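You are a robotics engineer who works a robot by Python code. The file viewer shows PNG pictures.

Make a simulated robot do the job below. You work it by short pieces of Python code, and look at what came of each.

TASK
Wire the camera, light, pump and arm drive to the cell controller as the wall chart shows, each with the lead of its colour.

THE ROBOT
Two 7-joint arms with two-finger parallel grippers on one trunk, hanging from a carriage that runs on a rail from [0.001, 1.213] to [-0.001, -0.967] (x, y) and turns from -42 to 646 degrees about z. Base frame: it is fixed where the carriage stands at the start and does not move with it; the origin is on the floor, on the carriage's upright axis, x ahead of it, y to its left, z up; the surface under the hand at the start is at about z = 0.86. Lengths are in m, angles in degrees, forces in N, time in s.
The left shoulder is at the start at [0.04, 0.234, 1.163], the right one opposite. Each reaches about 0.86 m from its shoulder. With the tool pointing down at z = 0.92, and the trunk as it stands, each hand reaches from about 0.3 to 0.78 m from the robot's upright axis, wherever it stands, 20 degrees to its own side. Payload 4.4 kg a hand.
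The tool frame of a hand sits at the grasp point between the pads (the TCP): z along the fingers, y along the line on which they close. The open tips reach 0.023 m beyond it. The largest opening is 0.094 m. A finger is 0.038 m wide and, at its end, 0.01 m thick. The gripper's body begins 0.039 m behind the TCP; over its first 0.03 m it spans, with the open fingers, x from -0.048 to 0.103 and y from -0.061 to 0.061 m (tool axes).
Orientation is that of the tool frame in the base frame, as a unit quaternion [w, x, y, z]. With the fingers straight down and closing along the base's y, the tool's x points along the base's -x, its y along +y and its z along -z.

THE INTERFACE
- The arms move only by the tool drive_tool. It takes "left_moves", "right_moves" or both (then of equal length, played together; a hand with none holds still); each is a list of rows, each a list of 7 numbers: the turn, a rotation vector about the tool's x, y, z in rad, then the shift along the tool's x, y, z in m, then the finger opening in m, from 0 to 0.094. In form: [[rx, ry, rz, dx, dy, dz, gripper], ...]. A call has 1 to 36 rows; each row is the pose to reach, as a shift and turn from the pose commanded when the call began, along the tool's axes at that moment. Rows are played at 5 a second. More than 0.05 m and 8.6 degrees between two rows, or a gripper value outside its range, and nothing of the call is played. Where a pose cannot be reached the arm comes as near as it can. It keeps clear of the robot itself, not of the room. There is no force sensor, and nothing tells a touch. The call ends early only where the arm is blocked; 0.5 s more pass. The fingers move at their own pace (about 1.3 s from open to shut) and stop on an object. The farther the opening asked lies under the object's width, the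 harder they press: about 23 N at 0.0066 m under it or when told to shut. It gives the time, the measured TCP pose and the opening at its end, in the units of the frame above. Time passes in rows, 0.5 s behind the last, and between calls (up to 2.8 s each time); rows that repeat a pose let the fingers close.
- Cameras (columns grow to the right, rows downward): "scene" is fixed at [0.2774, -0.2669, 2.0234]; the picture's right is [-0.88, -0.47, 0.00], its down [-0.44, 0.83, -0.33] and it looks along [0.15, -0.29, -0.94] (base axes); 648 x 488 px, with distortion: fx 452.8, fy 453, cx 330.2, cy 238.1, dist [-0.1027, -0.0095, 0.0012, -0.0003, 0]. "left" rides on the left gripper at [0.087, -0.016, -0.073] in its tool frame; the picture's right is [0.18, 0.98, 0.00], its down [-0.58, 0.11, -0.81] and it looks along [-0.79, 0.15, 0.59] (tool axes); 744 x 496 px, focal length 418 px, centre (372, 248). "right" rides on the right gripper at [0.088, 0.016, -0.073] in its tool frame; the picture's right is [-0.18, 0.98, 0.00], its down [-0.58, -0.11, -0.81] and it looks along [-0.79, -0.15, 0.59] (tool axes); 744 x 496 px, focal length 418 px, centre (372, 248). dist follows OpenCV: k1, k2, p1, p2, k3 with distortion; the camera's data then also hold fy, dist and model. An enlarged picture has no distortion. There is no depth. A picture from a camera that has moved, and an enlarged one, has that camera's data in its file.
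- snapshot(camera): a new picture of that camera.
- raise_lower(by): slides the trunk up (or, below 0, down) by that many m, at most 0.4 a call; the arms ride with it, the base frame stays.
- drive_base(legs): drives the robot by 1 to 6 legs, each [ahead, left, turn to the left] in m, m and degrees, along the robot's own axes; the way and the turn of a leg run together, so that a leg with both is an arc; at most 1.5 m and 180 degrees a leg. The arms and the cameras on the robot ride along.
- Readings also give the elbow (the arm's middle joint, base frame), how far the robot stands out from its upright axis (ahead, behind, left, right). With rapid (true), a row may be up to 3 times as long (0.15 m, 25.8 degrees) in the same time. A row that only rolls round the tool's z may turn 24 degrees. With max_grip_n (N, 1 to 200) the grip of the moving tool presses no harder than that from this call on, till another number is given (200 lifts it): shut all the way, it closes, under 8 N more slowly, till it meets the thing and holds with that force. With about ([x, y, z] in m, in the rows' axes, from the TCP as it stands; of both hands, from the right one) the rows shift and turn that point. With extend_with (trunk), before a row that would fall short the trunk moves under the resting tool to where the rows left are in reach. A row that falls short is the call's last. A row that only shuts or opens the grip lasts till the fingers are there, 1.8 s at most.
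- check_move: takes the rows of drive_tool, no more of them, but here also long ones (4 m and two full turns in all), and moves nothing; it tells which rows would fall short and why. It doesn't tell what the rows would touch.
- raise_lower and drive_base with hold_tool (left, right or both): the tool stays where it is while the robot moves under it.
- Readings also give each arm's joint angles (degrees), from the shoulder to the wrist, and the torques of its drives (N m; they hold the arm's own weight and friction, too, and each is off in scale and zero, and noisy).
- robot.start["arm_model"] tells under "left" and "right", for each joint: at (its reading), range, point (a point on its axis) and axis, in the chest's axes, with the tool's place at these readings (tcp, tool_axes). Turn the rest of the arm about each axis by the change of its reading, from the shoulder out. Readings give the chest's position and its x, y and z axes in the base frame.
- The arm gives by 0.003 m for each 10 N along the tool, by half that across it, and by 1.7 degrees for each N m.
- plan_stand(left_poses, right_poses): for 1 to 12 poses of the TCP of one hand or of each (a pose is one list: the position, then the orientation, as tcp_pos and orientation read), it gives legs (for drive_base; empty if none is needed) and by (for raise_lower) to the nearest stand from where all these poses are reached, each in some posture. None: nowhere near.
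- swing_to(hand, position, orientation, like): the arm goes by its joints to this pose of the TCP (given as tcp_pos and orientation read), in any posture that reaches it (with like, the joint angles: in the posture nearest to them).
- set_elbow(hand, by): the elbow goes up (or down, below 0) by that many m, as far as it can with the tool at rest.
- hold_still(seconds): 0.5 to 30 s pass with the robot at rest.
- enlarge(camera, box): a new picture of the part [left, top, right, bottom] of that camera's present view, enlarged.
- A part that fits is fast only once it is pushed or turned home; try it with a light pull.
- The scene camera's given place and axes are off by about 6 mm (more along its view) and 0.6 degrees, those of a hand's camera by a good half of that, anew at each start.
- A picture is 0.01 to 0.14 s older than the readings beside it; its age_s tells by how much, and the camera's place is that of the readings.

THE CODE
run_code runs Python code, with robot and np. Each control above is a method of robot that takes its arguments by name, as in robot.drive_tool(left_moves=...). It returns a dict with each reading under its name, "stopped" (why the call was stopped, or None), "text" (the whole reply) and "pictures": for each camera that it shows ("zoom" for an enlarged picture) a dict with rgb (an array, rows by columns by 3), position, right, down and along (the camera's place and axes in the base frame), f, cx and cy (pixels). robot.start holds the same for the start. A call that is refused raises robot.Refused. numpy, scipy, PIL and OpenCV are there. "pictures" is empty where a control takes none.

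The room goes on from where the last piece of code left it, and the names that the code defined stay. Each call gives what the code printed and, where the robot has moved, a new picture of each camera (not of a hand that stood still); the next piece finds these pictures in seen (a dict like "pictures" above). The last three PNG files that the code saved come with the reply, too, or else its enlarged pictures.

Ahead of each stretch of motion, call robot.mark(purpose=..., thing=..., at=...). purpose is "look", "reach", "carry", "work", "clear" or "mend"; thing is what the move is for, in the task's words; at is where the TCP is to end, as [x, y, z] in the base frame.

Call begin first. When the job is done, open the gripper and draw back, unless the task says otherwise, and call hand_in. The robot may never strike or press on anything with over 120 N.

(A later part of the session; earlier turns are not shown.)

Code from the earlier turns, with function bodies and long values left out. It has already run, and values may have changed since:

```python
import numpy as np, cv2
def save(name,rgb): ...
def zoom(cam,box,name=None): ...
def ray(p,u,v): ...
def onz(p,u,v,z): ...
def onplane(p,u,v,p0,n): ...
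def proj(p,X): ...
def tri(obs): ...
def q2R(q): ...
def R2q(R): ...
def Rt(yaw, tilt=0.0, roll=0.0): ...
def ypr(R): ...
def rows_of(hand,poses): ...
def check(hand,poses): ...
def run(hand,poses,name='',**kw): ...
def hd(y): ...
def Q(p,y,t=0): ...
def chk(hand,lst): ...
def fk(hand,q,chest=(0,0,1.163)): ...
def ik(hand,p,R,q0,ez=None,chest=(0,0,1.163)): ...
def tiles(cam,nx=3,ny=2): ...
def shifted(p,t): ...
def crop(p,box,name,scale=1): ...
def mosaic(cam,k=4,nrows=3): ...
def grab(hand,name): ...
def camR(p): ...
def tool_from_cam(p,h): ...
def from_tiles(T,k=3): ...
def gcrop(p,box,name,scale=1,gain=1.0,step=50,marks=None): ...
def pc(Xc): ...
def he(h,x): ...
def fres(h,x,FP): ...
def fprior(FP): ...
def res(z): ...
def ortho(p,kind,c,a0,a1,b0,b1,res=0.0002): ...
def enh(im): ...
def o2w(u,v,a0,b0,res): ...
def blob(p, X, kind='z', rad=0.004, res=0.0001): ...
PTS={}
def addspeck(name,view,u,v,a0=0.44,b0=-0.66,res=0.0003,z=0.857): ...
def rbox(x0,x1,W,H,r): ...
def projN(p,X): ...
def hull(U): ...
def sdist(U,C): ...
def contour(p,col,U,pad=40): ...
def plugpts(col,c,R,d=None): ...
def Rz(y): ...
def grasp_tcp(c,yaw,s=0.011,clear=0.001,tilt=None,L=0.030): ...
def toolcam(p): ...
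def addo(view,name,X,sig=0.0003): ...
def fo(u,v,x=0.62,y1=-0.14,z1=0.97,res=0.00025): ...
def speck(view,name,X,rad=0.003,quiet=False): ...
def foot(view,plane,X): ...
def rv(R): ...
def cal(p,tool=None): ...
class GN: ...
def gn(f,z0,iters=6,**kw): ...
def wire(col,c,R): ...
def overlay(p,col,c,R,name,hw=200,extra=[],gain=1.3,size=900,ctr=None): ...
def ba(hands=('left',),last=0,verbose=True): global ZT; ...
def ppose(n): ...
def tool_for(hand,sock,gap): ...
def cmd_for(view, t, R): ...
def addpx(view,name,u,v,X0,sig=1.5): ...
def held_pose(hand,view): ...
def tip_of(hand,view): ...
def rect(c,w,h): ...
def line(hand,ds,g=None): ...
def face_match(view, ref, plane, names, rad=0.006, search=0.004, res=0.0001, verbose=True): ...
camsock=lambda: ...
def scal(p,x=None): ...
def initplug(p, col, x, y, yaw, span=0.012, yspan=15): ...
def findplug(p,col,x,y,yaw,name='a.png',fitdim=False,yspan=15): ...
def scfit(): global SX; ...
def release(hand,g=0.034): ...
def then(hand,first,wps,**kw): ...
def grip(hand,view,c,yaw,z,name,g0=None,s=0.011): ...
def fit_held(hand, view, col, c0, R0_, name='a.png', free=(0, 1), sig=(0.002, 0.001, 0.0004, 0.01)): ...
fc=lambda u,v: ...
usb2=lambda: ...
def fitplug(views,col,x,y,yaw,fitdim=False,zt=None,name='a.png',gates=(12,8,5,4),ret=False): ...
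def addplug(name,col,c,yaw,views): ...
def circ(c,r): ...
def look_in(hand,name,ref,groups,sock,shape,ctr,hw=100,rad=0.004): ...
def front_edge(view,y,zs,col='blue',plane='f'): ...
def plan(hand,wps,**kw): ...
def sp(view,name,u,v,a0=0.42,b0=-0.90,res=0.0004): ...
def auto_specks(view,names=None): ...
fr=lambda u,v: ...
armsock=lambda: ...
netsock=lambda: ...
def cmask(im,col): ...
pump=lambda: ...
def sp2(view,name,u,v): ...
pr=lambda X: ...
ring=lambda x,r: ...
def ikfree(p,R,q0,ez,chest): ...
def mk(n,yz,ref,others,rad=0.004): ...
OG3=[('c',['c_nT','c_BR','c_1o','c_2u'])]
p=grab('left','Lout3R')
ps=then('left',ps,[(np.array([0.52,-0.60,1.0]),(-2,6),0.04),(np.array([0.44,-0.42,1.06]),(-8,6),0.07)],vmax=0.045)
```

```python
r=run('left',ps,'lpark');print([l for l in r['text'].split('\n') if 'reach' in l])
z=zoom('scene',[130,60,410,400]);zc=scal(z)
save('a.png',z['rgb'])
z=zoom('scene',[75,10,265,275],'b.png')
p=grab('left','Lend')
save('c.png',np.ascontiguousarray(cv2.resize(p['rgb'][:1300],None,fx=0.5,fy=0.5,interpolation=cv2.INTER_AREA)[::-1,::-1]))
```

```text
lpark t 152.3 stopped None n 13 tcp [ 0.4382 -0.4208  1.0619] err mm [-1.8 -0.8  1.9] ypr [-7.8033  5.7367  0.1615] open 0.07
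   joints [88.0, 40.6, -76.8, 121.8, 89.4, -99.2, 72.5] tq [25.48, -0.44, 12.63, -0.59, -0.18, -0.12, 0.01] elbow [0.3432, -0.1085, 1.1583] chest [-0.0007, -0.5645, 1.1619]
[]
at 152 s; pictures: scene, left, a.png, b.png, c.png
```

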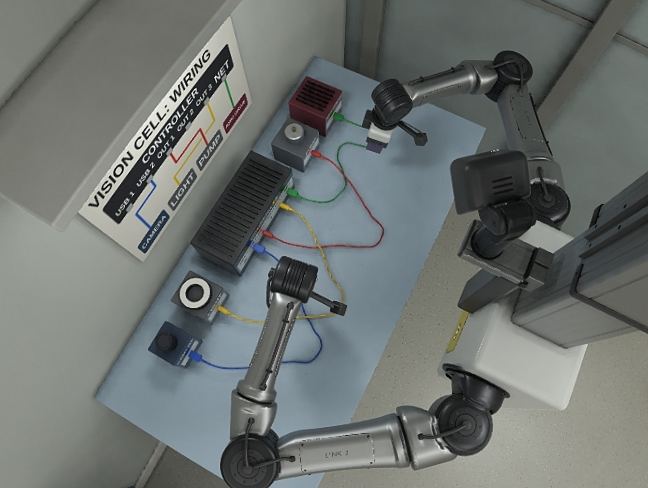

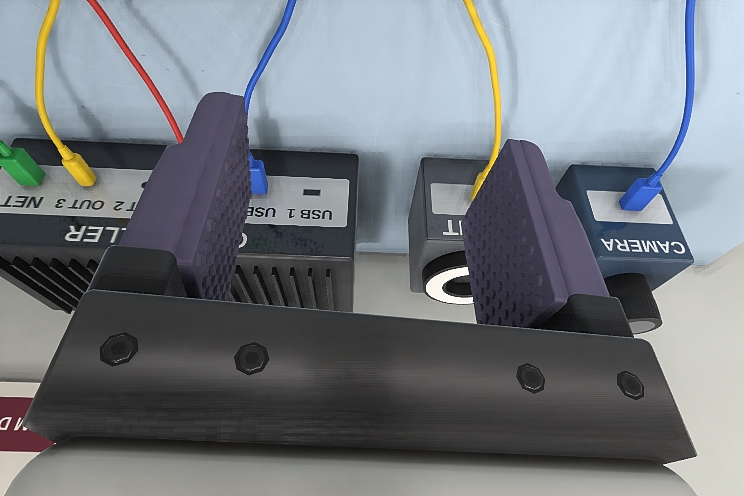

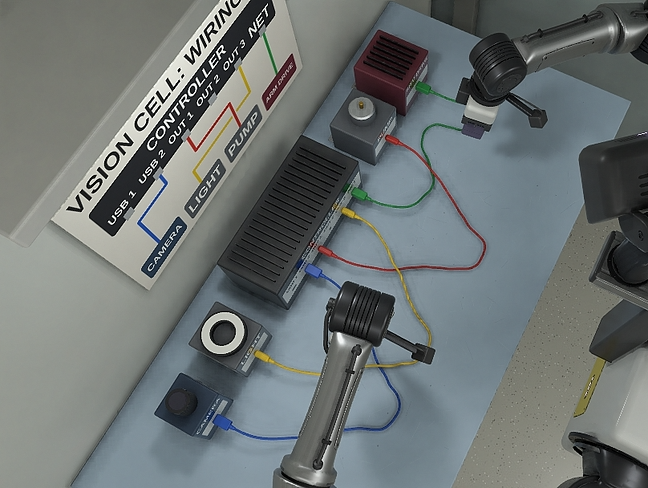

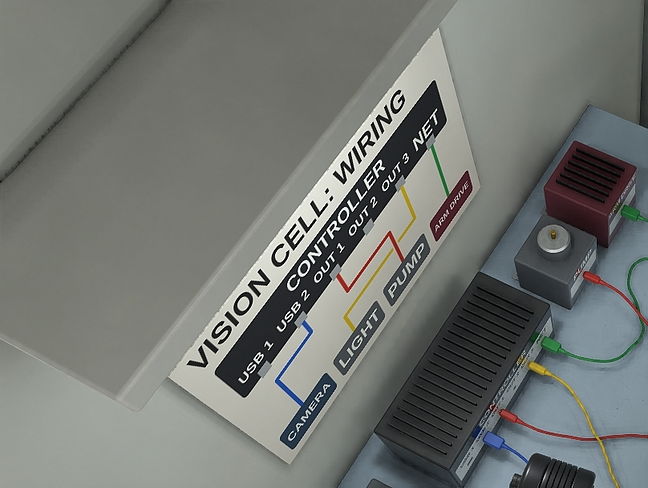

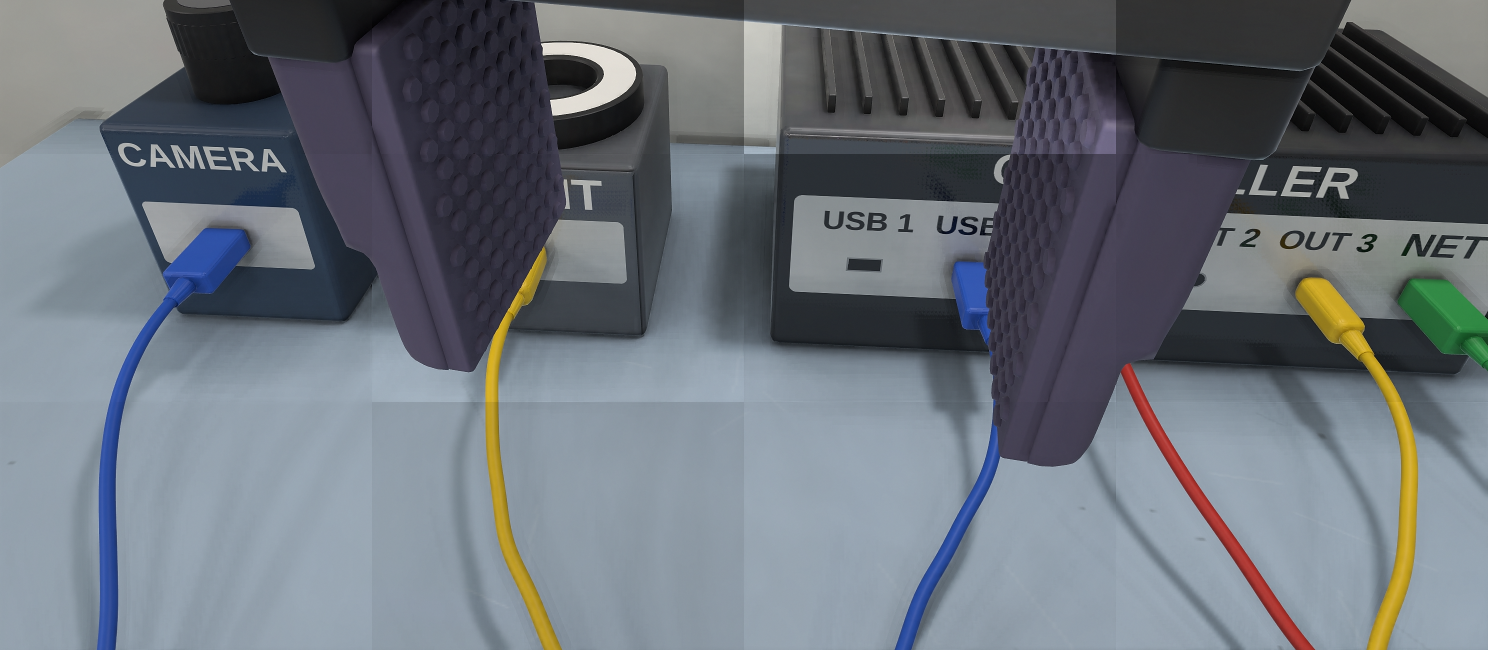

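```python
cs={'camera':(195,356),'light':(222,310),'USB2':(258,248),'OUT1':(267,234),'OUT3':(283,207),'NET':(291,193),'pump':(315,154),'arm':(337,117)}
ims=[]
for n,(u,v) in cs.items():
    z=zoom('scene',[u-20,v-15,u+20,v+15]);im=cv2.resize(z['rgb'],(400,300),interpolation=cv2.INTER_AREA).copy()
    cv2.putText(im,n,(5,20),0,0.7,(255,255,255),2);ims.append(im)
save('a.png',np.vstack([np.hstack(ims[:4]),np.hstack(ims[4:])]))
s0=robot.start['pictures']['scene']['rgb'];s1=robot.snapshot(camera='scene')['pictures']['scene']['rgb']
b=np.hstack([s0[50:400,120:400],s1[50:400,120:400],cv2.absdiff(s0,s1)[50:400,120:400]])
save('b.png',cv2.resize(b,None,fx=1.8,fy=1.8,interpolation=cv2.INTER_CUBIC))
```

```text
at 152 s; pictures: a.png, b.png
```

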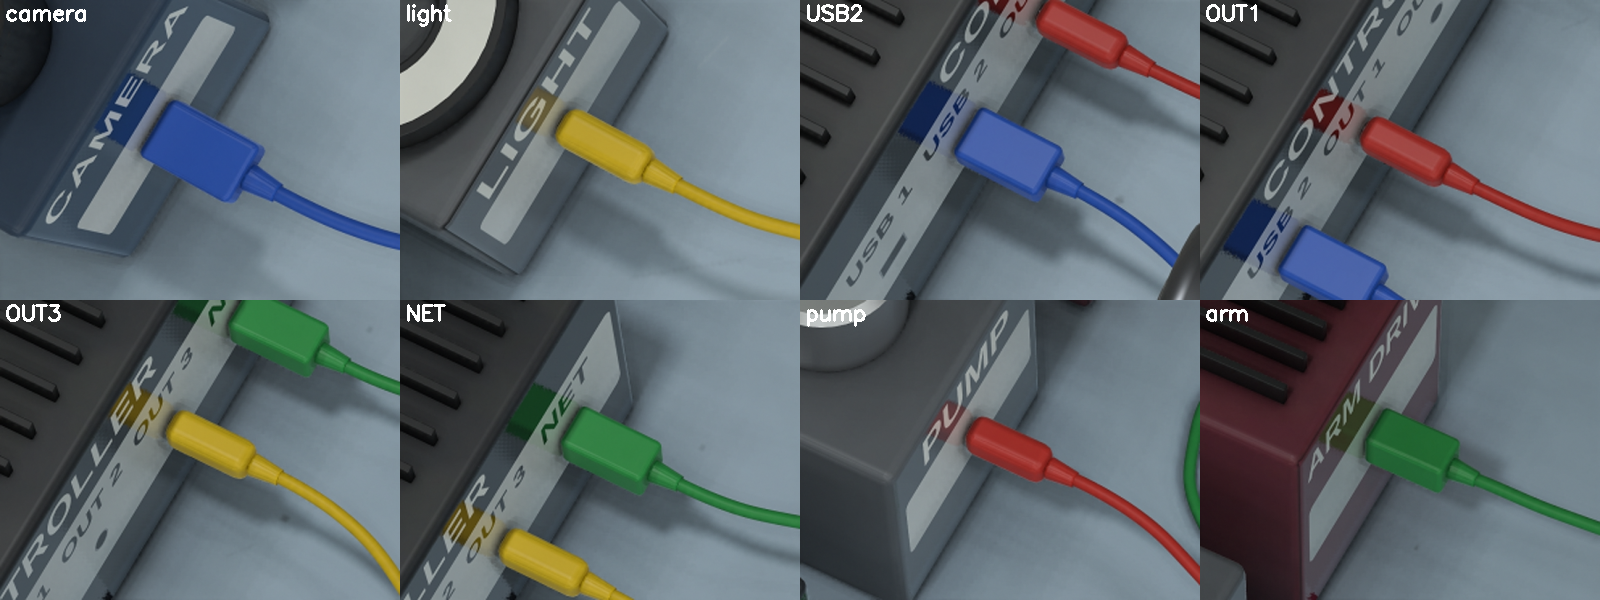

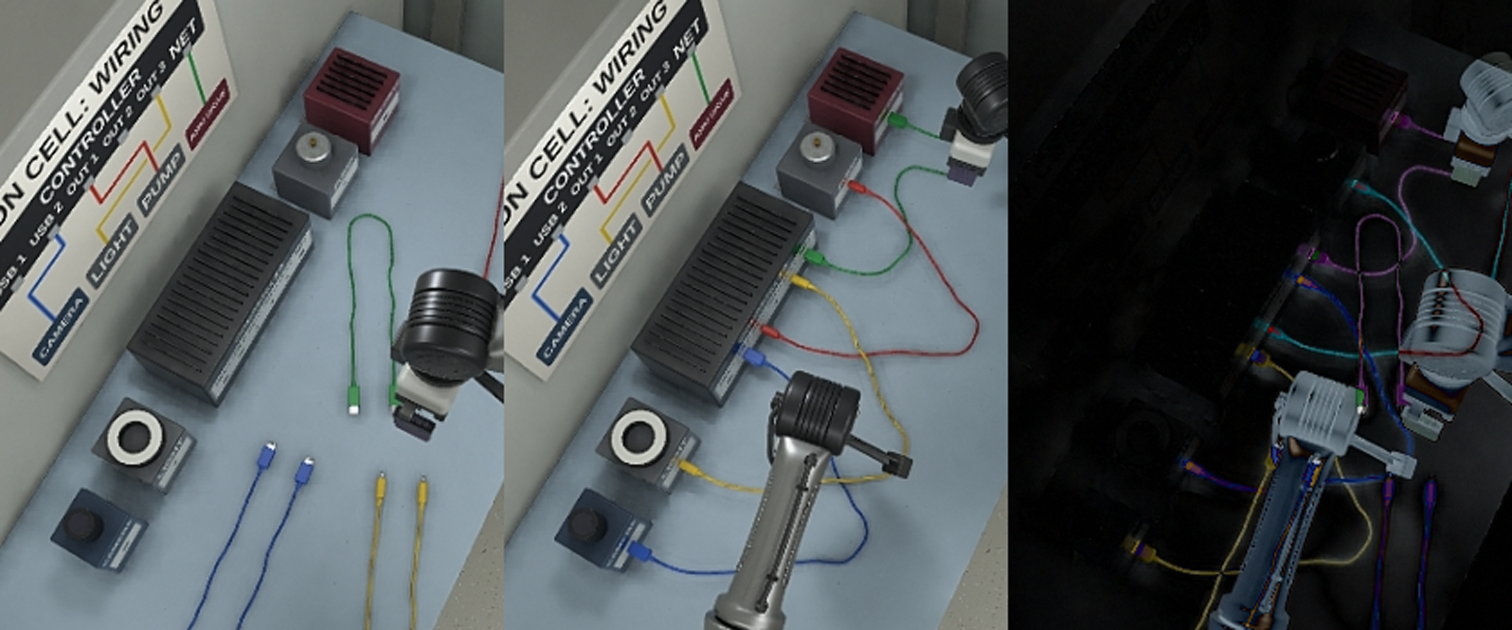

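Request:
hand_in()

```text
Handed in.
```

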